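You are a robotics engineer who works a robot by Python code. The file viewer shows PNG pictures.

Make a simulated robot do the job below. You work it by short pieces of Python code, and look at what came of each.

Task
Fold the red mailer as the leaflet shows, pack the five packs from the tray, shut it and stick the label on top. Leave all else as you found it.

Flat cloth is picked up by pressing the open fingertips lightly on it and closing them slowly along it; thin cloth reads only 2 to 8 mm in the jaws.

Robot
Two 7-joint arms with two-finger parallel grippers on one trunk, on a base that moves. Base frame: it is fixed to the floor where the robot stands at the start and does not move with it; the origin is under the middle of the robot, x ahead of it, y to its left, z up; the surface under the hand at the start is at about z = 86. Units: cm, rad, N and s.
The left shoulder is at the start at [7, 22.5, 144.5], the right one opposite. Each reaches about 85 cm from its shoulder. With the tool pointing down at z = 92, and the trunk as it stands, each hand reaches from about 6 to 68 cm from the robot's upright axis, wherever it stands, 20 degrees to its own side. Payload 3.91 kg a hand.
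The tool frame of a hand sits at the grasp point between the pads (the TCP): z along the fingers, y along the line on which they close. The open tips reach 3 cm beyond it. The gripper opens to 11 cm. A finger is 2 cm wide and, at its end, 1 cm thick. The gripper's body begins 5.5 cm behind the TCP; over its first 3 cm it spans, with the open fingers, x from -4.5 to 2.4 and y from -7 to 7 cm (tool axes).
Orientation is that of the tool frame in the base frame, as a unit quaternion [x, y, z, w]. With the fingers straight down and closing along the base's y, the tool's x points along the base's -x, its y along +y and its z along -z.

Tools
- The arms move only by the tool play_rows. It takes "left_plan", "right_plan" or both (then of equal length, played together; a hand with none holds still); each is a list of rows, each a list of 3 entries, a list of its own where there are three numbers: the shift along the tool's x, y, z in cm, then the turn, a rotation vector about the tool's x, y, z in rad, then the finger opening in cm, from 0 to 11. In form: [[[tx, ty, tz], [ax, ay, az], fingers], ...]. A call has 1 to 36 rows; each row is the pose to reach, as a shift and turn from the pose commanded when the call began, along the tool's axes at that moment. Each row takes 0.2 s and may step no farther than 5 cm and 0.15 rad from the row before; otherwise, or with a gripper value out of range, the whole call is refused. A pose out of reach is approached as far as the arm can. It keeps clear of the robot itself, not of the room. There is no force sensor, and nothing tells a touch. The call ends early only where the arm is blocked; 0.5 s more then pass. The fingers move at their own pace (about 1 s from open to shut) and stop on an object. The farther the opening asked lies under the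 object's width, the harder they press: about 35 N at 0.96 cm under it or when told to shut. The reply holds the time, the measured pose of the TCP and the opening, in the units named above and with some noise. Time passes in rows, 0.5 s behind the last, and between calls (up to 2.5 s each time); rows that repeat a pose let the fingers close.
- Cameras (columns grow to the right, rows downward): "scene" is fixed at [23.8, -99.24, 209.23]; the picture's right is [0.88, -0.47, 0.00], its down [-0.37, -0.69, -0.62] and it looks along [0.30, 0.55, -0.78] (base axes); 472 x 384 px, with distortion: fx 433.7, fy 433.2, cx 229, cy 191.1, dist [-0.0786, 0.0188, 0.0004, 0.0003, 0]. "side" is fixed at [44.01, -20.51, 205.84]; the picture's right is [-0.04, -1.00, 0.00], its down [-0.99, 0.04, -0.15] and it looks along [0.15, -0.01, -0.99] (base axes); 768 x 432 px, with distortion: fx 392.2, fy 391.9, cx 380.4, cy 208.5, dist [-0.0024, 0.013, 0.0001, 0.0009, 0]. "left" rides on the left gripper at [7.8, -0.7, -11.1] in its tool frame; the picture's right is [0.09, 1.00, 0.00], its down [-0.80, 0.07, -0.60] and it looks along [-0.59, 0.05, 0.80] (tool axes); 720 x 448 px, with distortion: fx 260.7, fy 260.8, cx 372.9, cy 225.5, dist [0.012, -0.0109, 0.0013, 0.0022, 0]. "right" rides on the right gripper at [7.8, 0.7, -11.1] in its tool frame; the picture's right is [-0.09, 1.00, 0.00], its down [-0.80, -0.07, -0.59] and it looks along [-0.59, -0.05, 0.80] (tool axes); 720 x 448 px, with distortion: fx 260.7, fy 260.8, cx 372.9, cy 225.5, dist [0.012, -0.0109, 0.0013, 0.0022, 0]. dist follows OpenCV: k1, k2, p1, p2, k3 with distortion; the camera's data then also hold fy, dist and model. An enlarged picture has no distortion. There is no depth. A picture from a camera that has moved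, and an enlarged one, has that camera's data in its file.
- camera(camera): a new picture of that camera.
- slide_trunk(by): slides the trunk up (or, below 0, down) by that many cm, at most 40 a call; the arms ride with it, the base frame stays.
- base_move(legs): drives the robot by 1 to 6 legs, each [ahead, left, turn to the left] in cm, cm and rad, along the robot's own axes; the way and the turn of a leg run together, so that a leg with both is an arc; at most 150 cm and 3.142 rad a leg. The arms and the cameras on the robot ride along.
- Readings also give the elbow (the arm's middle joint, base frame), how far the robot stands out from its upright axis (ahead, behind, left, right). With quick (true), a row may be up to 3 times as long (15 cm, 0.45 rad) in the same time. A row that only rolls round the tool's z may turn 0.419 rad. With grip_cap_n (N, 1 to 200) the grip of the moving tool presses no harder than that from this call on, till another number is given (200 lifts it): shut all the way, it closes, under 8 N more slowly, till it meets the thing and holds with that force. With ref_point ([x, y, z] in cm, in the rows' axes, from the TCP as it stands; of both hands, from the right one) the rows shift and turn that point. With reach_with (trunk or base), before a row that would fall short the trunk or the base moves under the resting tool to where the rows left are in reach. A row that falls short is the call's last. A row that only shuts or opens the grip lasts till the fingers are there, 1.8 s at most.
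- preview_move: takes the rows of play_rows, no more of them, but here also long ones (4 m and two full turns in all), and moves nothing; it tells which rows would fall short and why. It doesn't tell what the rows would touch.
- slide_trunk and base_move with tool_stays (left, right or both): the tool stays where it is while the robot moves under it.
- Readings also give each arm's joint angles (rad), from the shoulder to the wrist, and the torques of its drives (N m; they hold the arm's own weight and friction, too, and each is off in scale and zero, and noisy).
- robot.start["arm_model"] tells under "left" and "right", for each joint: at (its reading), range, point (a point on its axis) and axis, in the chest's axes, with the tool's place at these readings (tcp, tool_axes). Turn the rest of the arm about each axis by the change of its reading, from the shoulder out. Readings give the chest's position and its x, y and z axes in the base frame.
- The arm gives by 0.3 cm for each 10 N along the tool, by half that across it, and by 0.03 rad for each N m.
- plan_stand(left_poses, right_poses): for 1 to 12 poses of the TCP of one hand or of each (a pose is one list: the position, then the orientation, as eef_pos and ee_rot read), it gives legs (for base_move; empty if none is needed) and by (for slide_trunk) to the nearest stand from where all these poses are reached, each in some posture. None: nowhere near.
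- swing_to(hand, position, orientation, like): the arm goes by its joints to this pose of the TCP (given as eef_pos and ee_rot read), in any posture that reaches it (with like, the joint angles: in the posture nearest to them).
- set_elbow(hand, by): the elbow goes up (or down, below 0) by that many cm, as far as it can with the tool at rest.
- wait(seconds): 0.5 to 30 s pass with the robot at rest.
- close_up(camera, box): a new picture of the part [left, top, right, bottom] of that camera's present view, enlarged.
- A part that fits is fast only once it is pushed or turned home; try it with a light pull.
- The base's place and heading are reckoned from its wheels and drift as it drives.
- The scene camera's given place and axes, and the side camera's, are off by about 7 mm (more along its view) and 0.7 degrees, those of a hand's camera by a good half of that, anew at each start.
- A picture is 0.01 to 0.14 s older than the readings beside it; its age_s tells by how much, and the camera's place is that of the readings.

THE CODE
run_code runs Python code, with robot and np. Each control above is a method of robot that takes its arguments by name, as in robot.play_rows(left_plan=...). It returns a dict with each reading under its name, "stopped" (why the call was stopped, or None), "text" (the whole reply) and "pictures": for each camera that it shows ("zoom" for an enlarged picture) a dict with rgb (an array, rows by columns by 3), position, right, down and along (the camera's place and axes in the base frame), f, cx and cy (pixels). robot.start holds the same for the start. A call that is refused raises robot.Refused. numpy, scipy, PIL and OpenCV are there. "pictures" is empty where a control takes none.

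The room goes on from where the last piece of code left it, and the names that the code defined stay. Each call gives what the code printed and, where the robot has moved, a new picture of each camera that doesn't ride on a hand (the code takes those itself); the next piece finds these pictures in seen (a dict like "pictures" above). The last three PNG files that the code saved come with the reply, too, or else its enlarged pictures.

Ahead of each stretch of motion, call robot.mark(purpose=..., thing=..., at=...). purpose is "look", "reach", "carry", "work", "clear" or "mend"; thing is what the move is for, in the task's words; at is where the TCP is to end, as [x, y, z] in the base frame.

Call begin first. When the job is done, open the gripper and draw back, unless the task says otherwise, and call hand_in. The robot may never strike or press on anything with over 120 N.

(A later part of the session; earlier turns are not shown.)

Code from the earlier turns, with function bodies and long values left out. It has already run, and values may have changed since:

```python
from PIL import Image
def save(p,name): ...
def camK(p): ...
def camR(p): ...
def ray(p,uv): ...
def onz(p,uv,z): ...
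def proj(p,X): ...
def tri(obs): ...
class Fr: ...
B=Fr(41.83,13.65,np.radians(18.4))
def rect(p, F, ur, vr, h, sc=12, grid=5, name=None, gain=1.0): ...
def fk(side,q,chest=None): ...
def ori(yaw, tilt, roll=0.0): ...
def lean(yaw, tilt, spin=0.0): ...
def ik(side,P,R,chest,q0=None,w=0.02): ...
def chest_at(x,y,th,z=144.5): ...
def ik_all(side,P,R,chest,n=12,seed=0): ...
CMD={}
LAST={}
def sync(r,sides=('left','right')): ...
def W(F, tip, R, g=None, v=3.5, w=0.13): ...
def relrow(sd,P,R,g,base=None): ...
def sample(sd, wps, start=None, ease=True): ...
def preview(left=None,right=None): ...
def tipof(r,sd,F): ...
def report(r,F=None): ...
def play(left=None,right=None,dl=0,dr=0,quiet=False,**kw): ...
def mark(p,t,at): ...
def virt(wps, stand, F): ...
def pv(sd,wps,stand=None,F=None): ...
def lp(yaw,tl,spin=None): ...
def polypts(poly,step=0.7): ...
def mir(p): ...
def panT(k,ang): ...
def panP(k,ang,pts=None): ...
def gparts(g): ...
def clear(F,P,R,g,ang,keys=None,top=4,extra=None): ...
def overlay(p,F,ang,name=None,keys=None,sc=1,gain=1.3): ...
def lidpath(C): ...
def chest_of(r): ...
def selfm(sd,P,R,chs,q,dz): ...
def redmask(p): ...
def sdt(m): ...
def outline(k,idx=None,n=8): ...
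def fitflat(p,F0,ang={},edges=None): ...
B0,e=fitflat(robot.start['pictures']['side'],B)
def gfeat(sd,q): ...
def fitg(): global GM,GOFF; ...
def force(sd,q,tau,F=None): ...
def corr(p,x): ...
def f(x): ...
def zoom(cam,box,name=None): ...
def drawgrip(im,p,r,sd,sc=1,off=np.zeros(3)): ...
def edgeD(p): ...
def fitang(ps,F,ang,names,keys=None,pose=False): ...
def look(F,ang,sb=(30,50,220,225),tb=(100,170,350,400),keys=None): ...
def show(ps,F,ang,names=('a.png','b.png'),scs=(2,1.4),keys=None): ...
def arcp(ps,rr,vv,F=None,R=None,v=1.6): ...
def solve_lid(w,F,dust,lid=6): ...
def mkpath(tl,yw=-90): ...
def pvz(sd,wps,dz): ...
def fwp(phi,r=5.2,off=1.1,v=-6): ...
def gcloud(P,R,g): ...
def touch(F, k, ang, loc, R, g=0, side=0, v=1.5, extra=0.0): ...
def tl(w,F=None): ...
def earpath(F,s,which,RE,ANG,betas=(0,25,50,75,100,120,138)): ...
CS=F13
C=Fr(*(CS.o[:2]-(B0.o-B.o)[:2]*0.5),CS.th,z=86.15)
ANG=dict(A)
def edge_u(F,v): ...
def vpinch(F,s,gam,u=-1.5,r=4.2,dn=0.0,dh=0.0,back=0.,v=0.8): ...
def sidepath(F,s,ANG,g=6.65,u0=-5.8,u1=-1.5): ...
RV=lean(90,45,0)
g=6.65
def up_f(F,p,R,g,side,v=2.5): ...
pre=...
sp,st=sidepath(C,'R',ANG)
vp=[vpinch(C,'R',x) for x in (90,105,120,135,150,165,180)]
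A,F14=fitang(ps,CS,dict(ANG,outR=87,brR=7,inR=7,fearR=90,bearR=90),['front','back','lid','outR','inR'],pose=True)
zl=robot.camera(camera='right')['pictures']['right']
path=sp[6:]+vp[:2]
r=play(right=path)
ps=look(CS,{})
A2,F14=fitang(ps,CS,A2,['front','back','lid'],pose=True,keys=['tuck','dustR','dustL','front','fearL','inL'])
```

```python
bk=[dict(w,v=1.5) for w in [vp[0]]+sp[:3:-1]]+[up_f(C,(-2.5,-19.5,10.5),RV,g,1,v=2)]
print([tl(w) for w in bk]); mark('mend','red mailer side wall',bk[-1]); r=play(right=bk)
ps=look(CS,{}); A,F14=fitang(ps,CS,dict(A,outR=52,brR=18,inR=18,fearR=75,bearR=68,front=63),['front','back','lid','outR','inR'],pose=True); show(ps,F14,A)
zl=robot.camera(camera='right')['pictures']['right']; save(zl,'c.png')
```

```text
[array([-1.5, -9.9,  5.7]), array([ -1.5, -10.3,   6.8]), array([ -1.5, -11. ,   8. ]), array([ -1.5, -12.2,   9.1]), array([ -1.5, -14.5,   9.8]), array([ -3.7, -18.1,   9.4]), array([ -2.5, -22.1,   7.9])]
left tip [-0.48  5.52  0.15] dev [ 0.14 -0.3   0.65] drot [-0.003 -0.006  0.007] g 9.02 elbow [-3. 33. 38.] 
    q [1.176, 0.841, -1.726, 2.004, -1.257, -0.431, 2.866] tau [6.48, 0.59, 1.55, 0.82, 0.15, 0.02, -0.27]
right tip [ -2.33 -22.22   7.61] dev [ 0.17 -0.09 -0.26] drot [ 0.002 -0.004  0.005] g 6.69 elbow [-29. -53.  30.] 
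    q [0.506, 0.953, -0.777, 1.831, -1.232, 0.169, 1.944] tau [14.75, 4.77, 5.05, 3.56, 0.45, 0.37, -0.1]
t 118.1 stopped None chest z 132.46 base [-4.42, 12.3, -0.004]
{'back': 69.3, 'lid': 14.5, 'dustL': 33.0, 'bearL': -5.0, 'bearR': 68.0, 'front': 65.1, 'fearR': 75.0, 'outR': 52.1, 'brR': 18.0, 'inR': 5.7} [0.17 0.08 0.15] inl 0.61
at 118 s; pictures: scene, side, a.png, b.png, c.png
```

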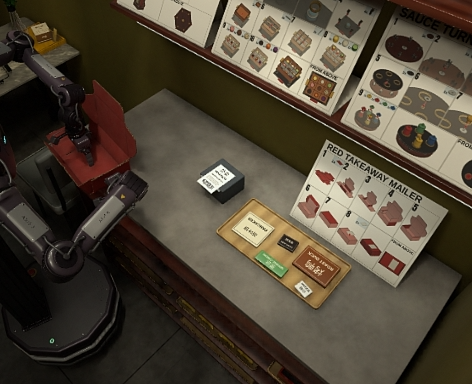

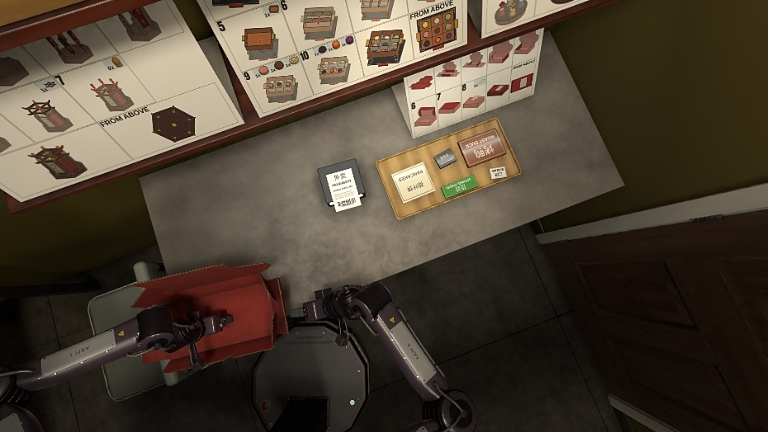

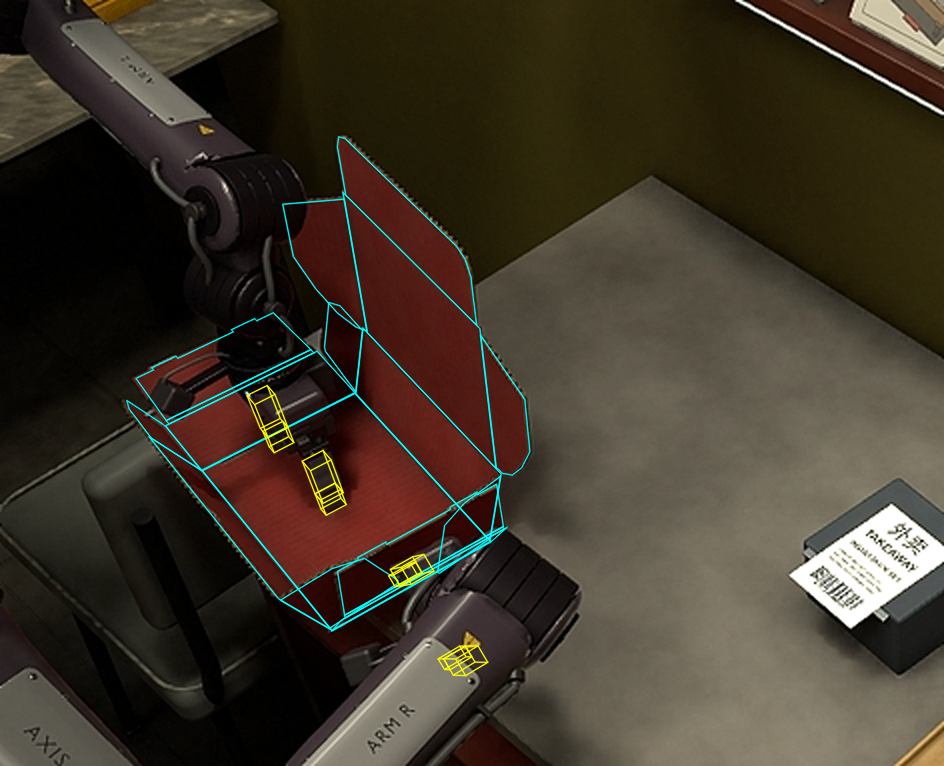

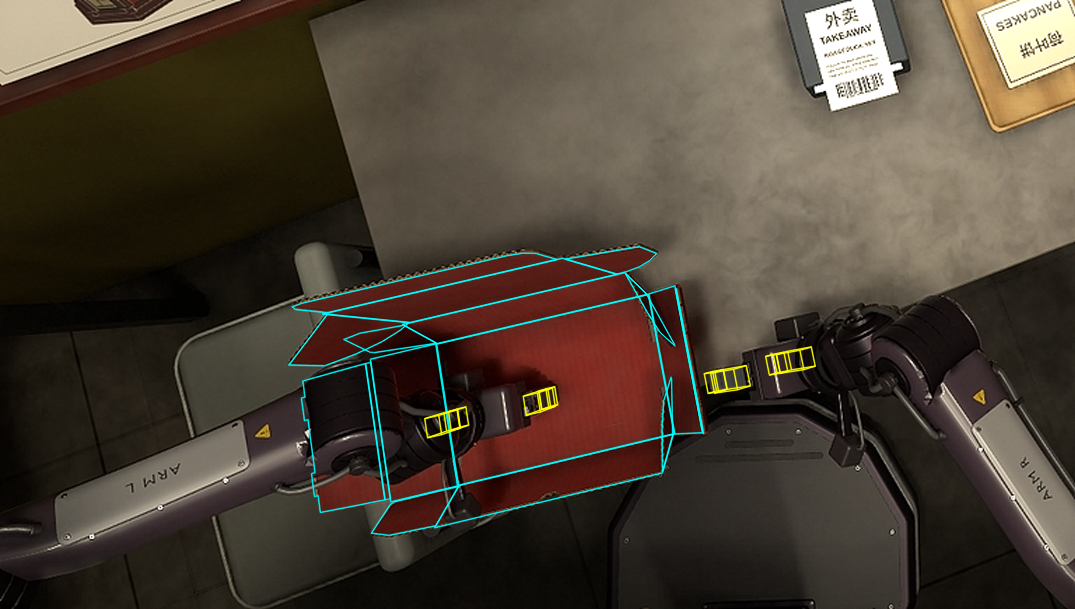

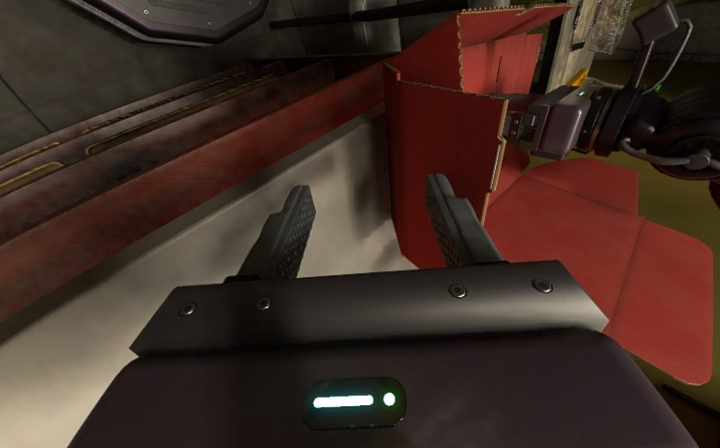

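```python
CS=F14; C=Fr(*(CS.o[:2]-(B0.o-B.o)[:2]*0.5),CS.th,z=86.15); ANG=dict(A)
RP=lean(-90,20,-90)
Lp=[W(C,(-1.5,5.6,4),lean(-90,3,-10),9,v=2.5),W(C,(-4.5,6,9),lean(-90,12,-50),8.5,v=3),W(C,(-9.0,6.5,9),RP,8,v=3),W(C,(-9.2,5,2.3),RP,8,v=2.5)]
Lc=[W(C,(-8.6,5,2.3),RP,3.5,v=0.3),W(C,(-7.85,5,2.3),RP,0,v=0.3),dict(W(C,(-7.85,5,2.3),RP,0),n=3)]
print(pv('left',Lp+Lc+[W(C,(-3.85,5,2.3),RP,0)]))
for w in Lp: print(clear(C,w['P'],w['R'],w['g'],ANG,top=3))
S=sample('left',Lp); print(min(clear(C,*s,ANG,top=1)[0] for s in S[2:]))
```

```text
every row is in reach
[(3.6, 'base', 'tip+'), (3.7, 'outL', 'tip+'), (4.1, 'base', 'tip-')]
[(3.4, 'front', 'tip-'), (5.1, 'front', 'fin-'), (8.0, 'base', 'tip+')]
[(3.0, 'front', 'tip-'), (4.5, 'front', 'fin-'), (5.6, 'fearL', 'tip-')]
[(1.9, 'base', 'tip+'), (2.3, 'front', 'fin-'), (2.6, 'front', 'car-')]
(1.9, 'base', 'tip+')
at 118 s; pictures: scene, side
```

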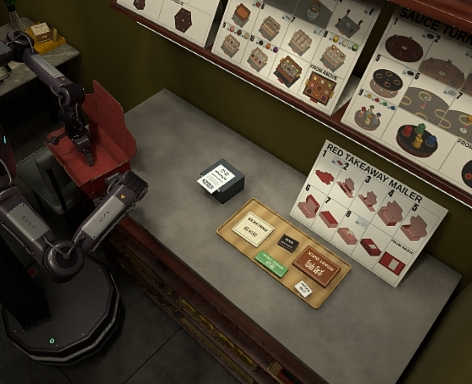

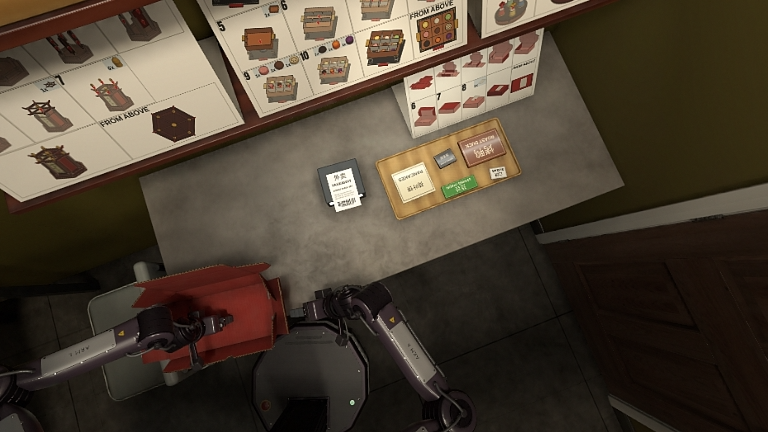

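```python
Lc=[dict(W(C,(-8.6,5,2.3),RP,3.5),n=3),dict(W(C,(-7.85,5,2.3),RP,0),n=3),dict(W(C,(-7.85,5,2.3),RP,0),n=2)]
mark('reach','red mailer front wall',Lc[-1]); r=play(left=Lp+Lc); print(force('left',r['left_joint angles'],r['left_joint torques']))
ps=look(CS,{}); A,F15=fitang(ps,CS,dict(ANG,front=89),['front','back','lid','outR','inR'],pose=True); show(ps,F15,A)
zl=robot.camera(camera='right')['pictures']['right']; save(zl,'c.png')
```

```text
left tip [-7.84  4.79  2.33] dev [ 0.01 -0.22  0.03] drot [ 0.003 -0.002 -0.003] g 0.27 elbow [-12.  41.  41.] 
    q [1.094, 1.246, -1.82, 2.309, -0.766, -0.401, 0.969] tau [6.78, 2.47, 3.27, 3.61, 0.32, 0.18, -0.04]
right tip [ -2.48 -22.26   7.58] dev [ 0.25 -0.07 -0.29] drot [ 0.002 -0.004  0.005] g 6.69 elbow [-30. -53.  31.] 
    q [0.504, 0.953, -0.777, 1.829, -1.23, 0.168, 1.943] tau [14.86, 4.3, 5.52, 3.66, 0.41, 0.42, -0.05]
t 123.2 stopped None chest z 132.6 base [-4.42, 12.3, -0.004]
[-0.1  0.8 -1.4]
{'back': 68.1, 'lid': 14.6, 'dustL': 33.0, 'bearL': -5.0, 'bearR': 68.0, 'front': 90.4, 'fearR': 75.0, 'outR': 60.2, 'brR': 18.0, 'inR': -21.5} [ 0.26  0.06 -0.71] inl 0.54
at 123 s; pictures: scene, side, a.png, b.png, c.png
```

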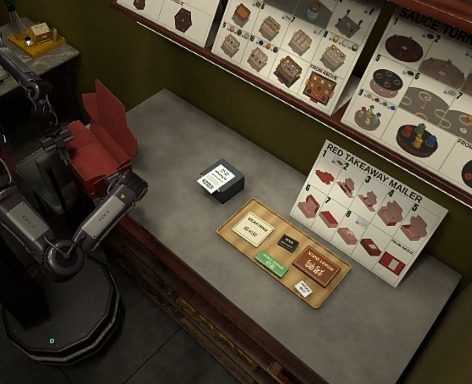

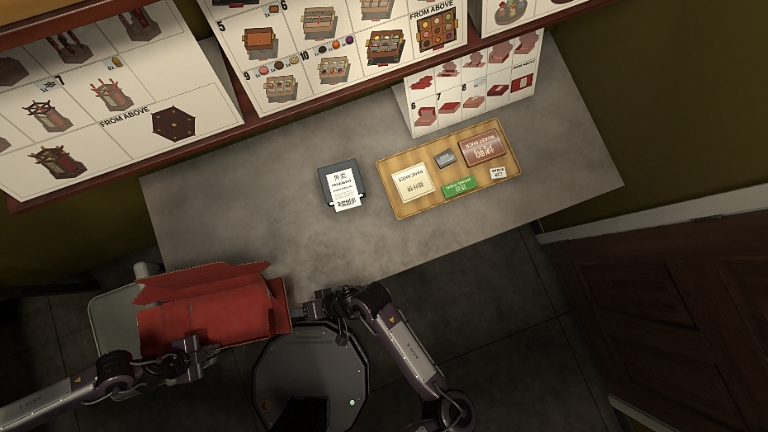

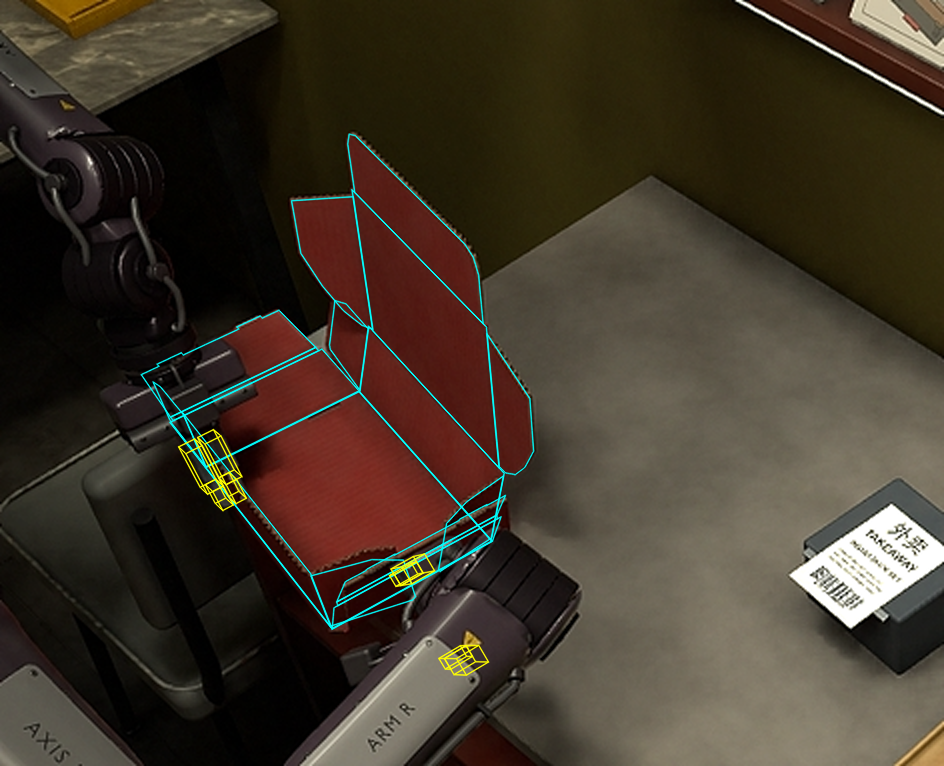

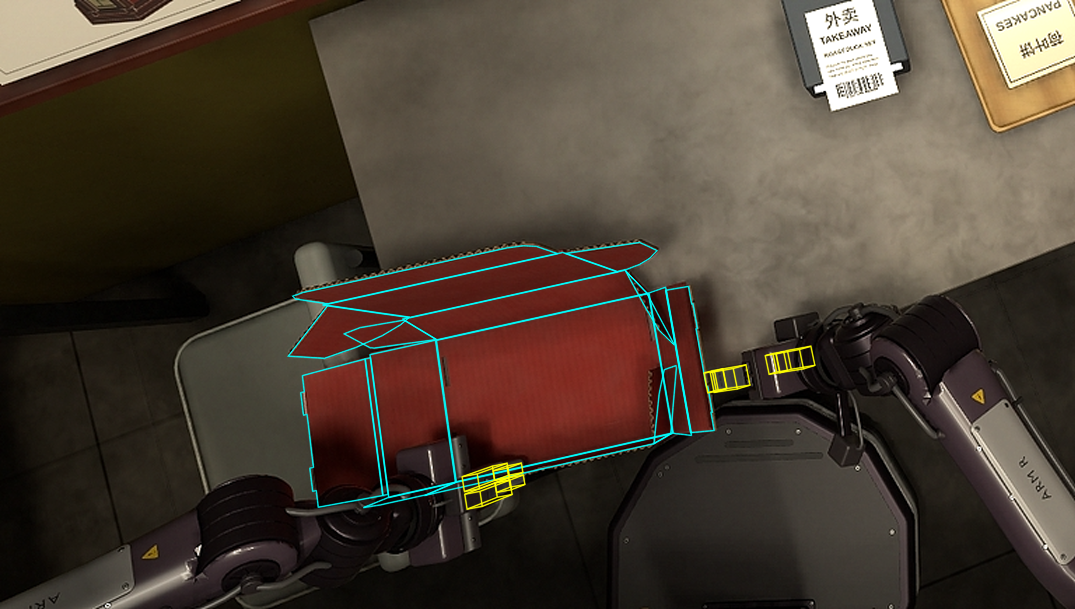

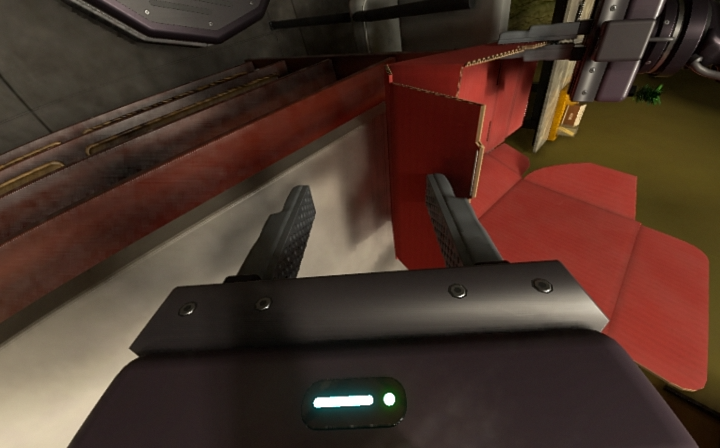

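```python
sh=C.R@np.array([4.0,0,0])
wl=dict(P=CMD['left'][0]+sh,R=CMD['left'][1],g=0,v=1.2,w=.1); wr=dict(P=CMD['right'][0]+sh+C.R@np.array([0,-0.8,0.25]),R=CMD['right'][1],g=6.65,v=1.2,w=.1)
mark('carry','red mailer',wl); r=play(left=[wl],right=[wr],quiet=True)
F16=Fr(*(F15.o+sh)[:2],F15.th,86.15); ps=look(CS,{},tb=(100,160,350,390)); A,F16=fitang(ps,F16,dict(ANG,front=90,fearR=87,outR=47,brR=12,inR=12),['back','lid'],pose=True,keys=['tuck','dustR','dustL','front','inL','outL','bearL'])
CS=F16; C=Fr(*(CS.o[:2]-(B0.o-B.o)[:2]*0.5),CS.th,z=86.15); ANG=dict(A); print(tipof(r,'left',C),force('left',r['left_joint angles'],r['left_joint torques']))
CR=Fr(C.o[0],C.o[1],C.th,86.35)
sp,st=sidepath(CR,'R',ANG,u0=-2.5,u1=-2.0); path=sp[3:8]
for w in path: w['v']=1.2
print([tl(w) for w in path],pv('right',path+[sp[8]]+[vpinch(CR,'R',x,u=-2) for x in (90,120,150,180)]))
mark('work','red mailer side wall',path[-1]); r=play(right=path); print(force('right',r['right_joint angles'],r['right_joint torques']))
ps=look(CS,{},tb=(100,160,350,390)); A,F17=fitang(ps,CS,dict(ANG,outR=90,brR=27,inR=27,fearR=90,bearR=92),['back','lid'],pose=True,keys=['tuck','dustR','dustL','front','inL','outL','bearL']); show(ps[1:],F17,A,names=('a.png',),scs=(1.4,))
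z=zoom('right',[200,0,560,280],'b.png'); z=zoom('left',[100,60,620,330],'c.png')
```

```text
{'back': 70.2, 'lid': 11.8, 'dustL': 33.0, 'bearL': -5.0, 'bearR': 68.0, 'front': 90.0, 'fearR': 87.0, 'outR': 47.0, 'brR': 12.0, 'inR': 12.0} [ 0.12 -0.02  0.12] inl 0.54
[-8.26286671  4.91387792  2.27906032] [-1.2 -0.1 -0.3]
[array([ -1.5, -21.6,   8. ]), array([ -2.3, -18.1,   9.6]), array([ -2. , -14.5,  10. ]), array([ -2. , -12.2,   9.3]), array([ -2. , -11. ,   8.2])] every row is in reach
left tip [-8.22  4.86  2.38] dev [ 0.06 -0.03  0.08] drot [ 0.003 -0.002 -0.003] g 0.27 elbow [-16.  41.  41.] 
    q [1.14, 1.215, -1.775, 2.22, -0.824, -0.307, 0.979] tau [7.7, 2.59, 3.63, 3.76, 0.33, 0.38, -0.02]
right tip [ -2.02 -11.18   8.17] dev [-0.02 -0.16 -0.07] drot [ 0.006 -0.003  0.005] g 6.73 elbow [-26. -48.  28.] 
    q [0.693, 0.653, -0.956, 1.735, -1.189, -0.002, 2.119] tau [17.98, 0.71, 4.53, 3.39, 0.57, 0.08, -0.12]
t 128.2 stopped None chest z 132.47 base [-4.42, 12.3, -0.004]
[ 0.1 -0.4 -1.2]
{'back': 68.3, 'lid': 12.7, 'dustL': 33.0, 'bearL': -5.0, 'bearR': 92.0, 'front': 90.0, 'fearR': 90.0, 'outR': 90.0, 'brR': 27.0, 'inR': 27.0} [-0.04  0.15  0.12] inl 0.56
at 128 s; pictures: scene, side, a.png, b.png, c.png
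```

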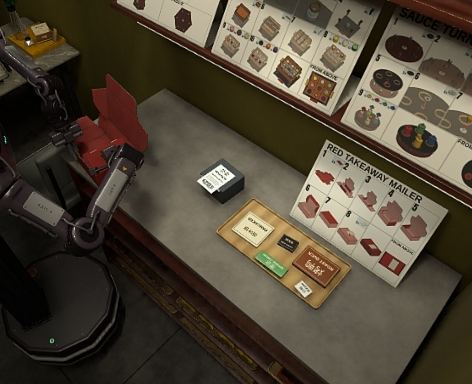

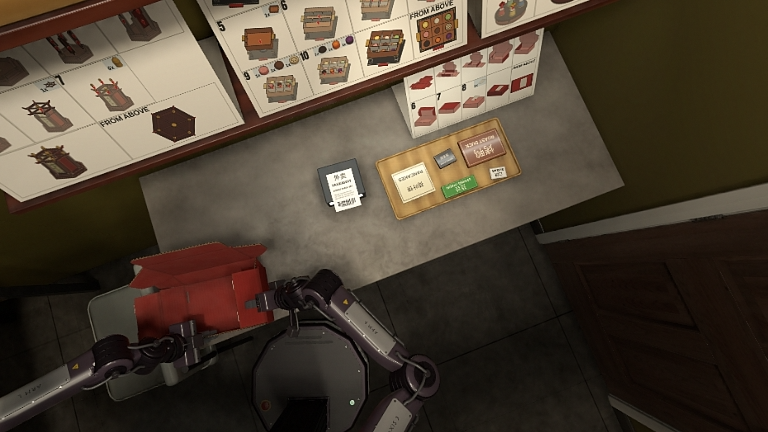

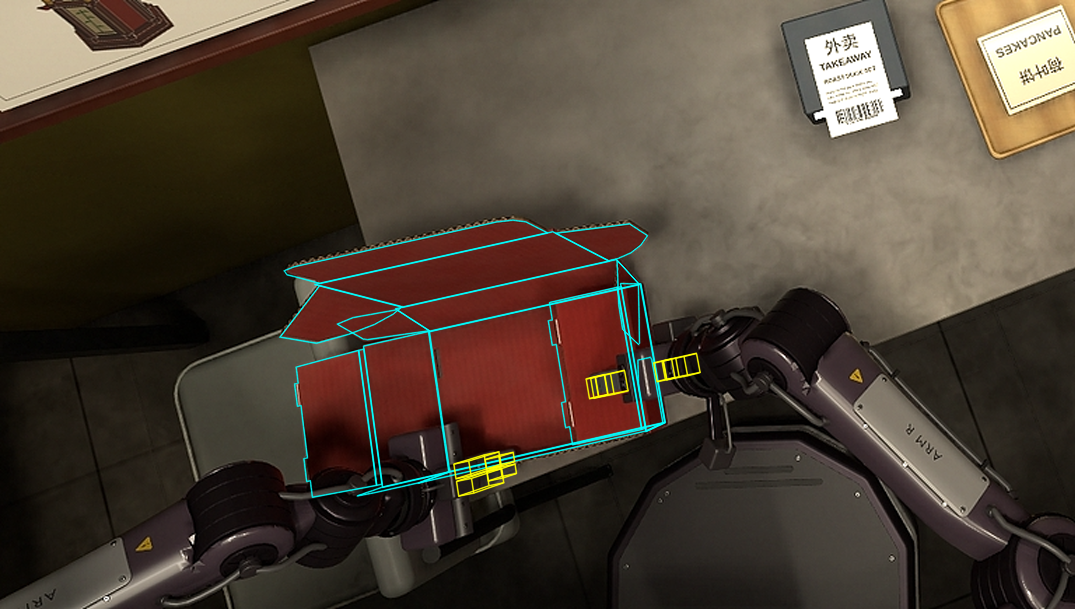

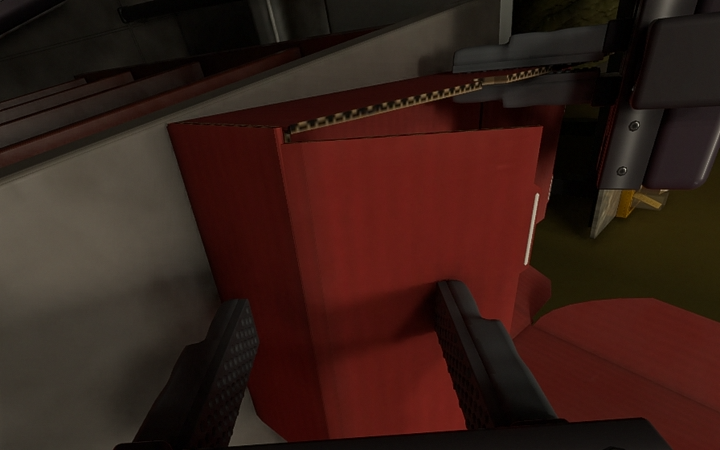

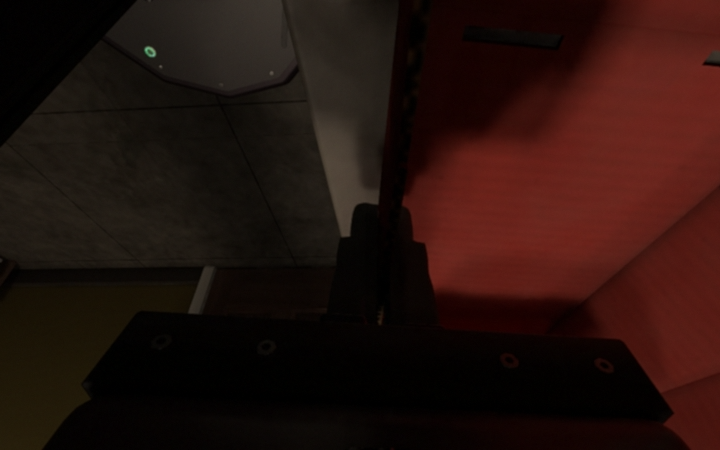

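```python
path=[dict(sp[8],v=0.8)]+[vpinch(CR,'R',x,u=-2) for x in (90,105)]
r=play(right=path); print(force('right',r['right_joint angles'],r['right_joint torques']))
ps=look(CS,{},tb=(100,160,350,390)); A,F17=fitang(ps,CS,dict(ANG,outR=90,brR=52,inR=52,fearR=90,bearR=92,back=73),['back','lid'],pose=True,keys=['tuck','dustR','dustL','front','inL','outL','bearL'])
z=zoom('side',[215,255,295,335]); overlay(z,F17,A,'a.png',sc=1.4,keys=['outR','inR','brR','bearR','back'])
z=zoom('right',[200,0,560,280],'b.png'); z=zoom('scene',[75,120,155,190],'c.png')
```

```text
left tip [-8.22  4.87  2.38] dev [ 0.03 -0.02  0.08] drot [ 0.004 -0.009  0.001] g 0.27 elbow [-16.  41.  41.] 
    q [1.138, 1.213, -1.775, 2.215, -0.819, -0.305, 0.974] tau [7.51, 2.19, 3.54, 4.95, 0.28, 1.14, 0.0]
right tip [ -1.83 -10.18   6.84] dev [ 0.16 -0.33  1.45] drot [ 0.052 -0.013  0.007] g 6.1 elbow [-25. -47.  28.] 
    q [0.723, 0.593, -1.005, 1.705, -1.201, -0.103, 2.138] tau [7.4, 3.1, -1.42, -2.44, -1.45, -2.83, -0.17]
t 129.6 stopped None chest z 132.46 base [-4.42, 12.3, -0.004]
[  1.8   1.7 -26. ]
{'back': 72.3, 'lid': 12.6, 'dustL': 33.0, 'bearL': -5.0, 'bearR': 92.0, 'front': 90.0, 'fearR': 90.0, 'outR': 90.0, 'brR': 52.0, 'inR': 52.0} [-0.03  0.14  0.19] inl 0.56
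at 130 s; pictures: scene, side, a.png, b.png, c.png
```

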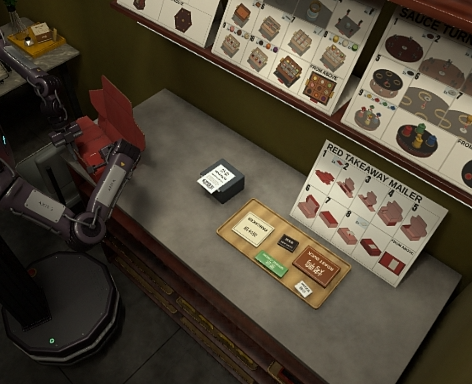

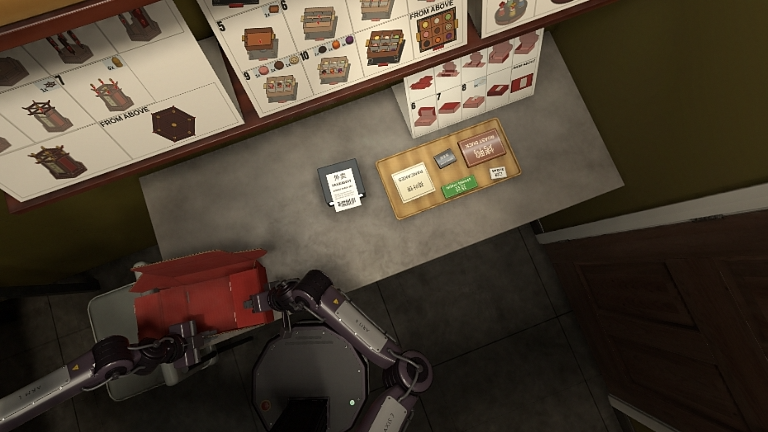

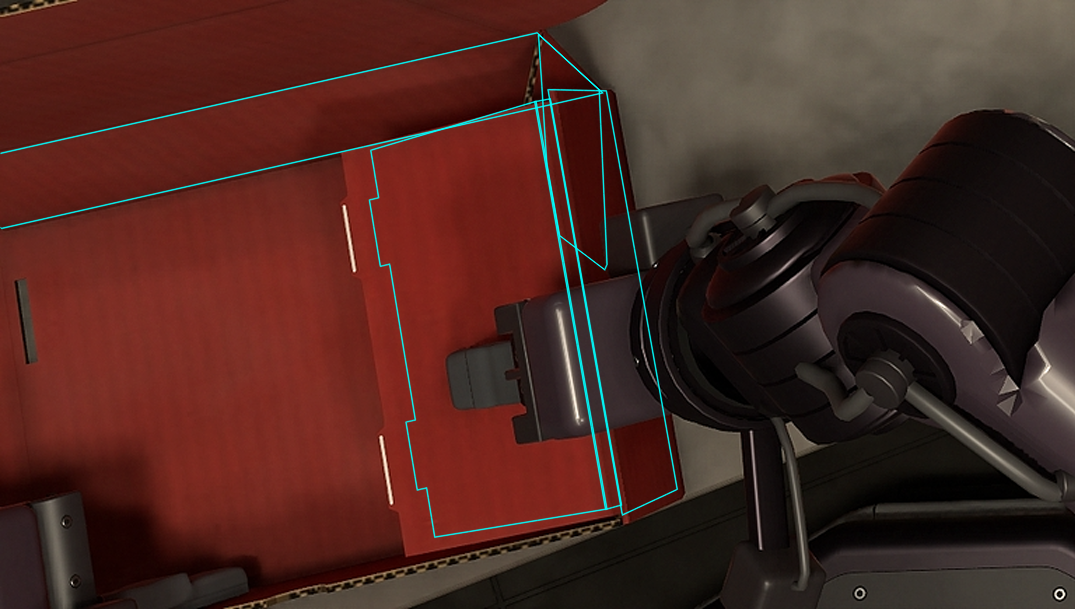

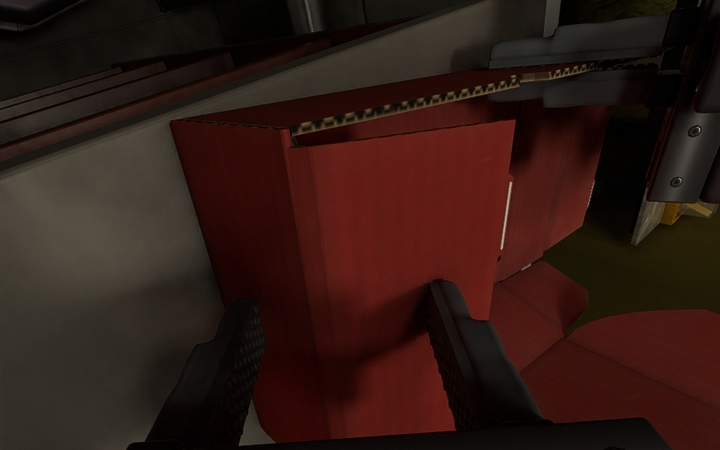

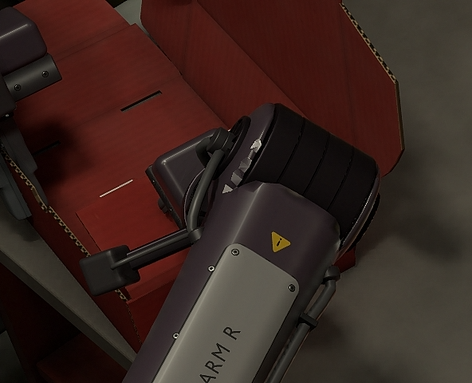

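```python
CS=Fr(*CS.w([-0.03,0.14,0])[:2],CS.th+np.radians(0.15),86.15); C=Fr(*(CS.o[:2]-(B0.o-B.o)[:2]*0.5),CS.th,z=86.15)
ANG=dict(A); ANG.update(front=73,back=72,brR=41,inR=41,bearR=102,fearL=0,bearL=-4)
def earpath2(F,s,which,Rs,ANG,betas,dwall=6,pr=True):
    sg=1 if s=='L' else -1; k=('fear' if which=='front' else 'bear')+s; out=[]
    for b,Rr in zip(betas,Rs):
        ang=dict(ANG); ang[k]=b; ang[which]=ANG[which]+dwall*np.cos(np.radians(b))*min(1,b/20)*(1 if b<90 else 0.4)
        w=touch(F,k,ang,((-1 if which=='front' else 1)*11.0,sg*17.0),Rr); out.append(w)
        if pr: print(k,b,tl(w,F),[c for c in clear(F,w['P'],w['R'],0,ang,top=60) if not(c[1]==k and c[2][:3] in('tip','fin'))][:3])
    return out
bs=(0,25,50,75,100,120,138,152)
efL=earpath2(C,'L','front',[lean(y,50,y) for y in (-75,-75,-80,-85,-90,-90,-90,-90)],ANG,bs,dwall=10)
ebL=earpath2(C,'L','back',[lean(y,t,y) for y,t in ((-90,56),(-90,56),(-88,56),(-82,56),(-72,56),(-62,55),(-54,54),(-50,54))],dict(ANG,fearL=73),bs,dwall=0)
RB=lean(-90,75,-90)
for phi,gg,hh,vv in ((72,9.2,8.75,11.3),(90,5.6,7.15,10.8)):
    w=W(C,(0,vv,hh),RB,gg); print(phi,clear(C,w['P'],w['R'],gg,dict(ANG,front=phi,back=phi,fearL=73,bearL=73),top=8))
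t=tipof(LAST['r'],'left',C)
go=[dict(W(C,t,RP,4),n=3),W(C,(-9.3,9,10),lean(-88,28,-88),5,v=3),W(C,(-12.5,16,9),lean(-80,45,-80),0,v=3),W(C,(-12.5,17.3,3),lean(-75,50,-75),0,v=2.5)]
RE2=lean(-90,56,-90)
retL=[dict(efL[5],v=2),dict(efL[4],v=2),W(C,(-3.2,15.2,4.3),lean(-90,51,-90),0,v=2.2),W(C,(0,19.5,4),RE2,0,v=3.2),W(C,(8,22.3,3.5),RE2,0,v=3.5),W(C,(11.8,20.5,3),RE2,0,v=3),W(C,(11.8,17.5,2.8),RE2,0,v=2)]
ret2L=[dict(ebL[5],v=2),dict(ebL[4],v=2),W(C,(2.4,15.4,4.6),lean(-82,58,-82),0,v=2.2),W(C,(0.5,17.5,9.5),lean(-90,70,-90),7,v=3),W(C,(0,11.3,9.6),RB,9.2,v=2.5)]
print(pv('left',go[1:]+efL+retL+ebL+ret2L+[W(C,(0,10.8,7.1),RB,5.6)]))
```

```text
fearL 0 [-10.5  17.    2.6] [(2.5, 'outL', 'tip+'), (3.0, 'fearL', 'car+'), (3.3, 'brL', 'tip+')]
fearL 25 [-7.3 17.1  3.4] [(2.5, 'outL', 'tip+'), (2.5, 'outL', 'tip-'), (3.0, 'brL', 'tip+')]
fearL 50 [-5.2 15.9  3.8] [(2.9, 'outL', 'tip+'), (2.9, 'outL', 'tip-'), (4.0, 'front', 'tip-')]
fearL 75 [-4.2 14.1  4.3] [(3.4, 'outL', 'tip+'), (3.4, 'outL', 'tip-'), (4.1, 'front', 'tip-')]
fearL 100 [-4.  11.6  4.6] [(3.8, 'base', 'tip+'), (3.8, 'base', 'tip-'), (3.8, 'front', 'tip-')]
fearL 120 [-4.5 10.   4.6] [(3.4, 'front', 'fin-'), (3.4, 'front', 'tip-'), (3.7, 'base', 'tip+')]
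fearL 138 [-5.2  8.8  4.4] [(2.7, 'front', 'fin-'), (2.7, 'front', 'tip-'), (3.5, 'base', 'tip+')]
fearL 152 [-6.1  7.9  4.1] [(1.8, 'front', 'fin-'), (1.8, 'front', 'tip-'), (2.7, 'front', 'tip+')]
bearL 0 [11.  17.   2.4] [(2.5, 'bearL', 'car-'), (2.6, 'outL', 'tip-'), (2.9, 'bearL', 'car+')]
bearL 25 [ 7.9 17.1  3.4] [(2.5, 'outL', 'tip+'), (2.5, 'outL', 'tip-'), (3.2, 'bearL', 'car-')]
bearL 50 [ 5.6 15.8  4.1] [(3.2, 'outL', 'tip+'), (3.2, 'outL', 'tip-'), (3.7, 'bearL', 'car-')]
bearL 75 [ 4.4 14.   4.5] [(3.3, 'inL', 'cam'), (3.6, 'outL', 'tip+'), (3.6, 'outL', 'tip-')]
bearL 100 [ 4.1 11.6  4.6] [(2.8, 'dustL', 'box'), (3.0, 'dustL', 'body'), (3.0, 'inL', 'cam')]
bearL 120 [4.5 9.9 4.5] [(0.3, 'fearL', 'body'), (2.2, 'dustL', 'body'), (2.8, 'fearL', 'car-')]
bearL 138 [5.3 8.6 4.2] [(0.5, 'fearL', 'body'), (1.5, 'dustL', 'body'), (2.4, 'fearL', 'car-')]
bearL 152 [6.1 7.8 4. ] [(1.0, 'dustL', 'body'), (1.1, 'fearL', 'body'), (1.3, 'fearL', 'cam')]
72 [(0.4, 'bearL', 'fin+'), (0.4, 'bearL', 'tip+'), (0.5, 'fearL', 'fin-'), (0.5, 'fearL', 'tip-'), (1.8, 'dustL', 'fin+'), (2.1, 'dustL', 'car+'), (2.1, 'inL', 'cam'), (2.6, 'dustL', 'body')]
90 [(-0.1, 'bearL', 'fin+'), (0.0, 'fearL', 'fin-'), (0.3, 'bearL', 'tip+'), (0.3, 'fearL', 'tip-'), (0.5, 'inL', 'cam'), (1.0, 'dustL', 'fin+'), (1.4, 'dustL', 'car+'), (2.4, 'dustL', 'body')]
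every row is in reach
at 130 s; pictures: scene, side
```

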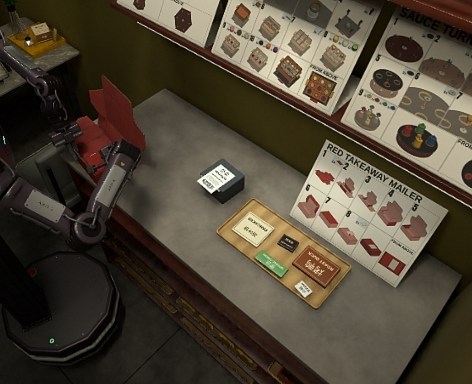

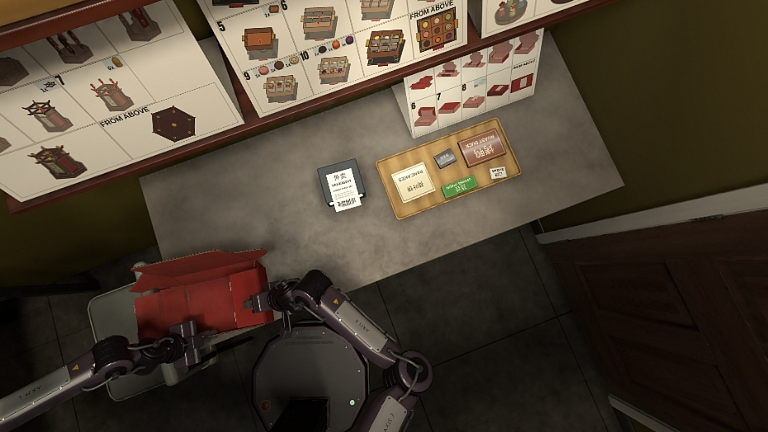

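```python
for w in ebL[4:]: w['P']=w['P']+np.array([0,0,0.45])
ez=dict(P=CMD['right'][0]+np.array([0,0,0.45]),R=CMD['right'][1],g=CMD['right'][2],v=0.2,w=.1)
go[0]=dict(P=CMD['left'][0]+C.R@np.array([-0.7,0,0]),R=CMD['left'][1],g=6,v=1,w=.1,n=4); go[1]['g']=6
mark('reach','red mailer front ear',go[-1]); r=play(left=go,right=[ez],quiet=True); print(force('right',r['right_joint angles'],r['right_joint torques']))
ps=look(CS,{},tb=(100,160,350,390)); A,F17=fitang(ps,CS,ANG,['front','back','lid'],pose=True,keys=['tuck','dustR','dustL','front','fearL','inL','outL','bearL'])
if np.linalg.norm(F17.o-CS.o)<0.6 and not r['stopped']:
    mark('work','red mailer front ear',efL[-1]); r=play(left=efL,quiet=True)
    mark('reach','red mailer back ear',retL[-1]); r=play(left=retL); print(force('right',r['right_joint angles'],r['right_joint torques']))
    ps=look(CS,{},tb=(100,160,350,390)); A,F17=fitang(ps,CS,dict(A,fearL=74),['front','back','lid'],pose=True,keys=['tuck','dustR','dustL','front','inL','outL'])
show(ps,F17,A)
```

```text
[  0.4   0.5 -13. ]
{'back': 74.8, 'lid': 12.1, 'dustL': 33.0, 'bearL': -4.0, 'bearR': 102.0, 'front': 94.0, 'fearR': 90.0, 'outR': 90.0, 'brR': 41.0, 'inR': 41.0, 'fearL': 0.0} [0.06 0.05 0.11] inl 0.61
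left tip [11.95 17.57  2.79] dev [ 0.15  0.07 -0.01] drot [0.001 0.002 0.001] g 0.0 elbow [-14.  39.  40.] 
    q [1.141, 1.124, -1.85, 1.175, -0.449, 0.984, 0.531] tau [11.35, 5.21, 4.56, -0.27, 0.65, 0.89, 0.0]
right tip [ -1.8  -10.1    6.37] dev [ 0.18 -0.04  0.6 ] drot [ 0.018 -0.009  0.005] g 5.98 elbow [-24. -47.  28.] 
    q [0.724, 0.585, -1.021, 1.709, -1.204, -0.14, 2.15] tau [13.58, 1.48, 2.33, 2.2, -0.68, -0.68, -0.16]
t 139.6 stopped None chest z 132.68 base [-4.42, 12.3, -0.004]
[-1.7 -1.2 -7.9]
{'back': 75.4, 'lid': 13.8, 'dustL': 33.0, 'bearL': -4.0, 'bearR': 102.0, 'front': 89.8, 'fearR': 90.0, 'outR': 90.0, 'brR': 41.0, 'inR': 41.0, 'fearL': 74.0} [-0.04  0.05 -0.33] inl 0.64
at 140 s; pictures: scene, side, a.png, b.png
```

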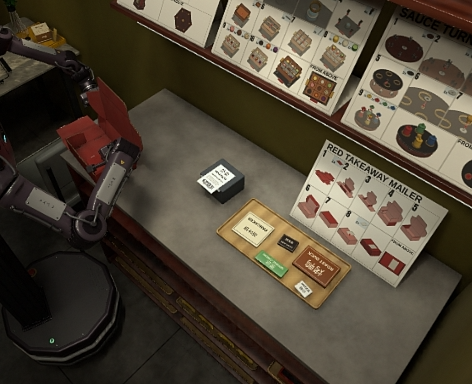

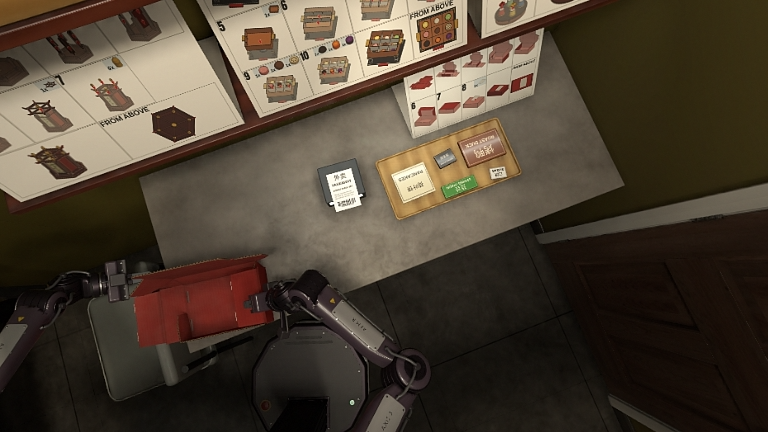

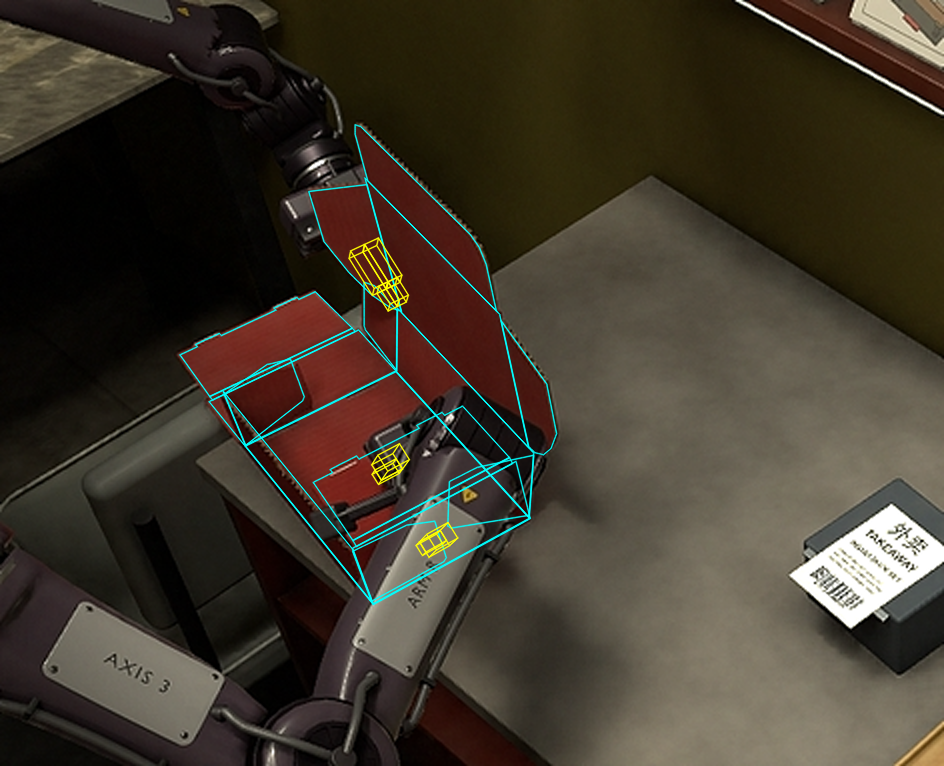

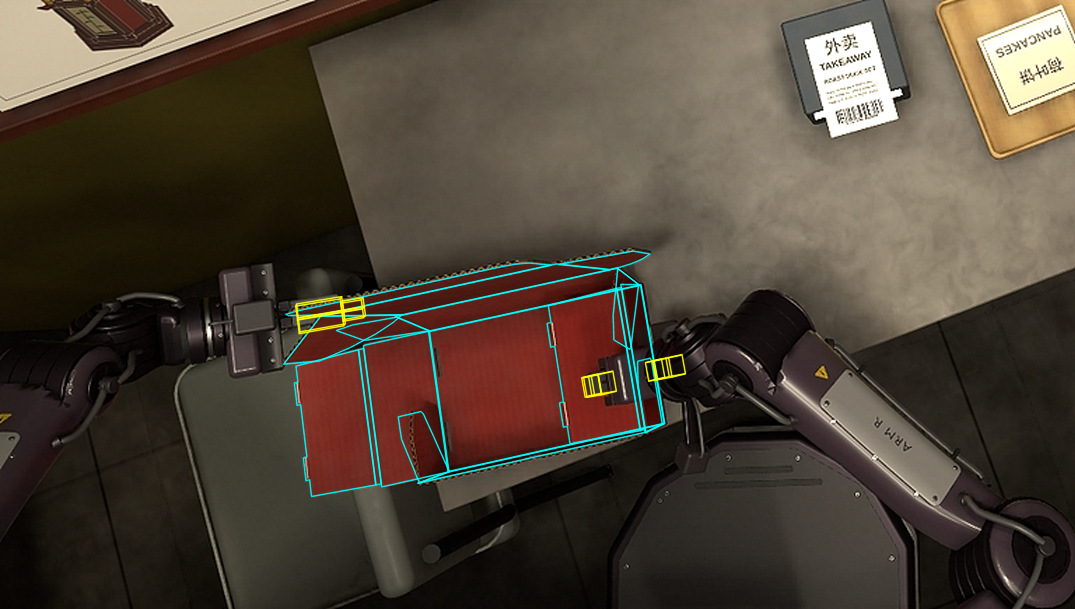

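```python
pz=dict(P=CMD['right'][0]+np.array([0,0,-0.7]),R=CMD['right'][1],g=CMD['right'][2],v=0.25,w=.1)
ANG=dict(A,fearL=82)
ebL=earpath2(C,'L','back',[lean(y,t,y) for y,t in ((-90,56),(-90,56),(-88,56),(-82,56),(-72,55),(-62,53),(-55,52),(-52,52))],dict(ANG,back=77),bs,dwall=0,pr=False)
for w in ebL[4:]: w['P']=w['P']+np.array([0,0,0.45])
ret2L=[dict(ebL[5],v=2),dict(ebL[4],v=2),W(C,(2.4,15.4,4.8),lean(-82,58,-82),0,v=2.2),W(C,(0.5,17.8,9.5),lean(-90,70,-90),6,v=3)]
print(pv('left',ebL+ret2L))
mark('work','red mailer back ear',ebL[-1]); r=play(left=ebL+ret2L,right=[pz]); print(force('right',r['right_joint angles'],r['right_joint torques']))
ps=look(CS,{},tb=(100,160,350,390)); A,F17=fitang(ps,CS,dict(ANG,bearL=74,back=79),['front','back','lid'],pose=True,keys=['tuck','dustR','dustL','front','inL','outL'])
show(ps,F17,A); zl=robot.camera(camera='left')['pictures']['left']; Image.fromarray(zl['rgb'][::-1,::-1].astype('uint8')).save('c.png')
```

```text
every row is in reach
left tip [ 0.53 17.79  9.58] dev [ 0.03 -0.01  0.07] drot [-0.002  0.001  0.   ] g 6.07 elbow [-23.  44.  44.] 
    q [1.012, 1.504, -1.81, 1.614, -0.218, 1.079, 0.593] tau [6.44, 6.25, 4.4, 0.76, 0.75, 1.18, 0.02]
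right tip [-1.8  -9.98  6.04] dev [0.19 0.05 0.94] drot [ 0.031 -0.011  0.007] g 6.04 elbow [-25. -47.  28.] 
    q [0.719, 0.583, -1.019, 1.695, -1.196, -0.129, 2.133] tau [10.76, 2.31, 0.85, 0.66, -1.05, -1.5, -0.1]
t 143.9 stopped None chest z 132.6 base [-4.42, 12.3, -0.004]
[ -0.7  -0.2 -14.8]
{'back': 75.7, 'lid': 15.2, 'dustL': 33.0, 'bearL': 74.0, 'bearR': 102.0, 'front': 90.9, 'fearR': 90.0, 'outR': 90.0, 'brR': 41.0, 'inR': 41.0, 'fearL': 82.0} [-0.23  0.03 -0.4 ] inl 0.72
at 144 s; pictures: scene, side, a.png, b.png, c.png
```

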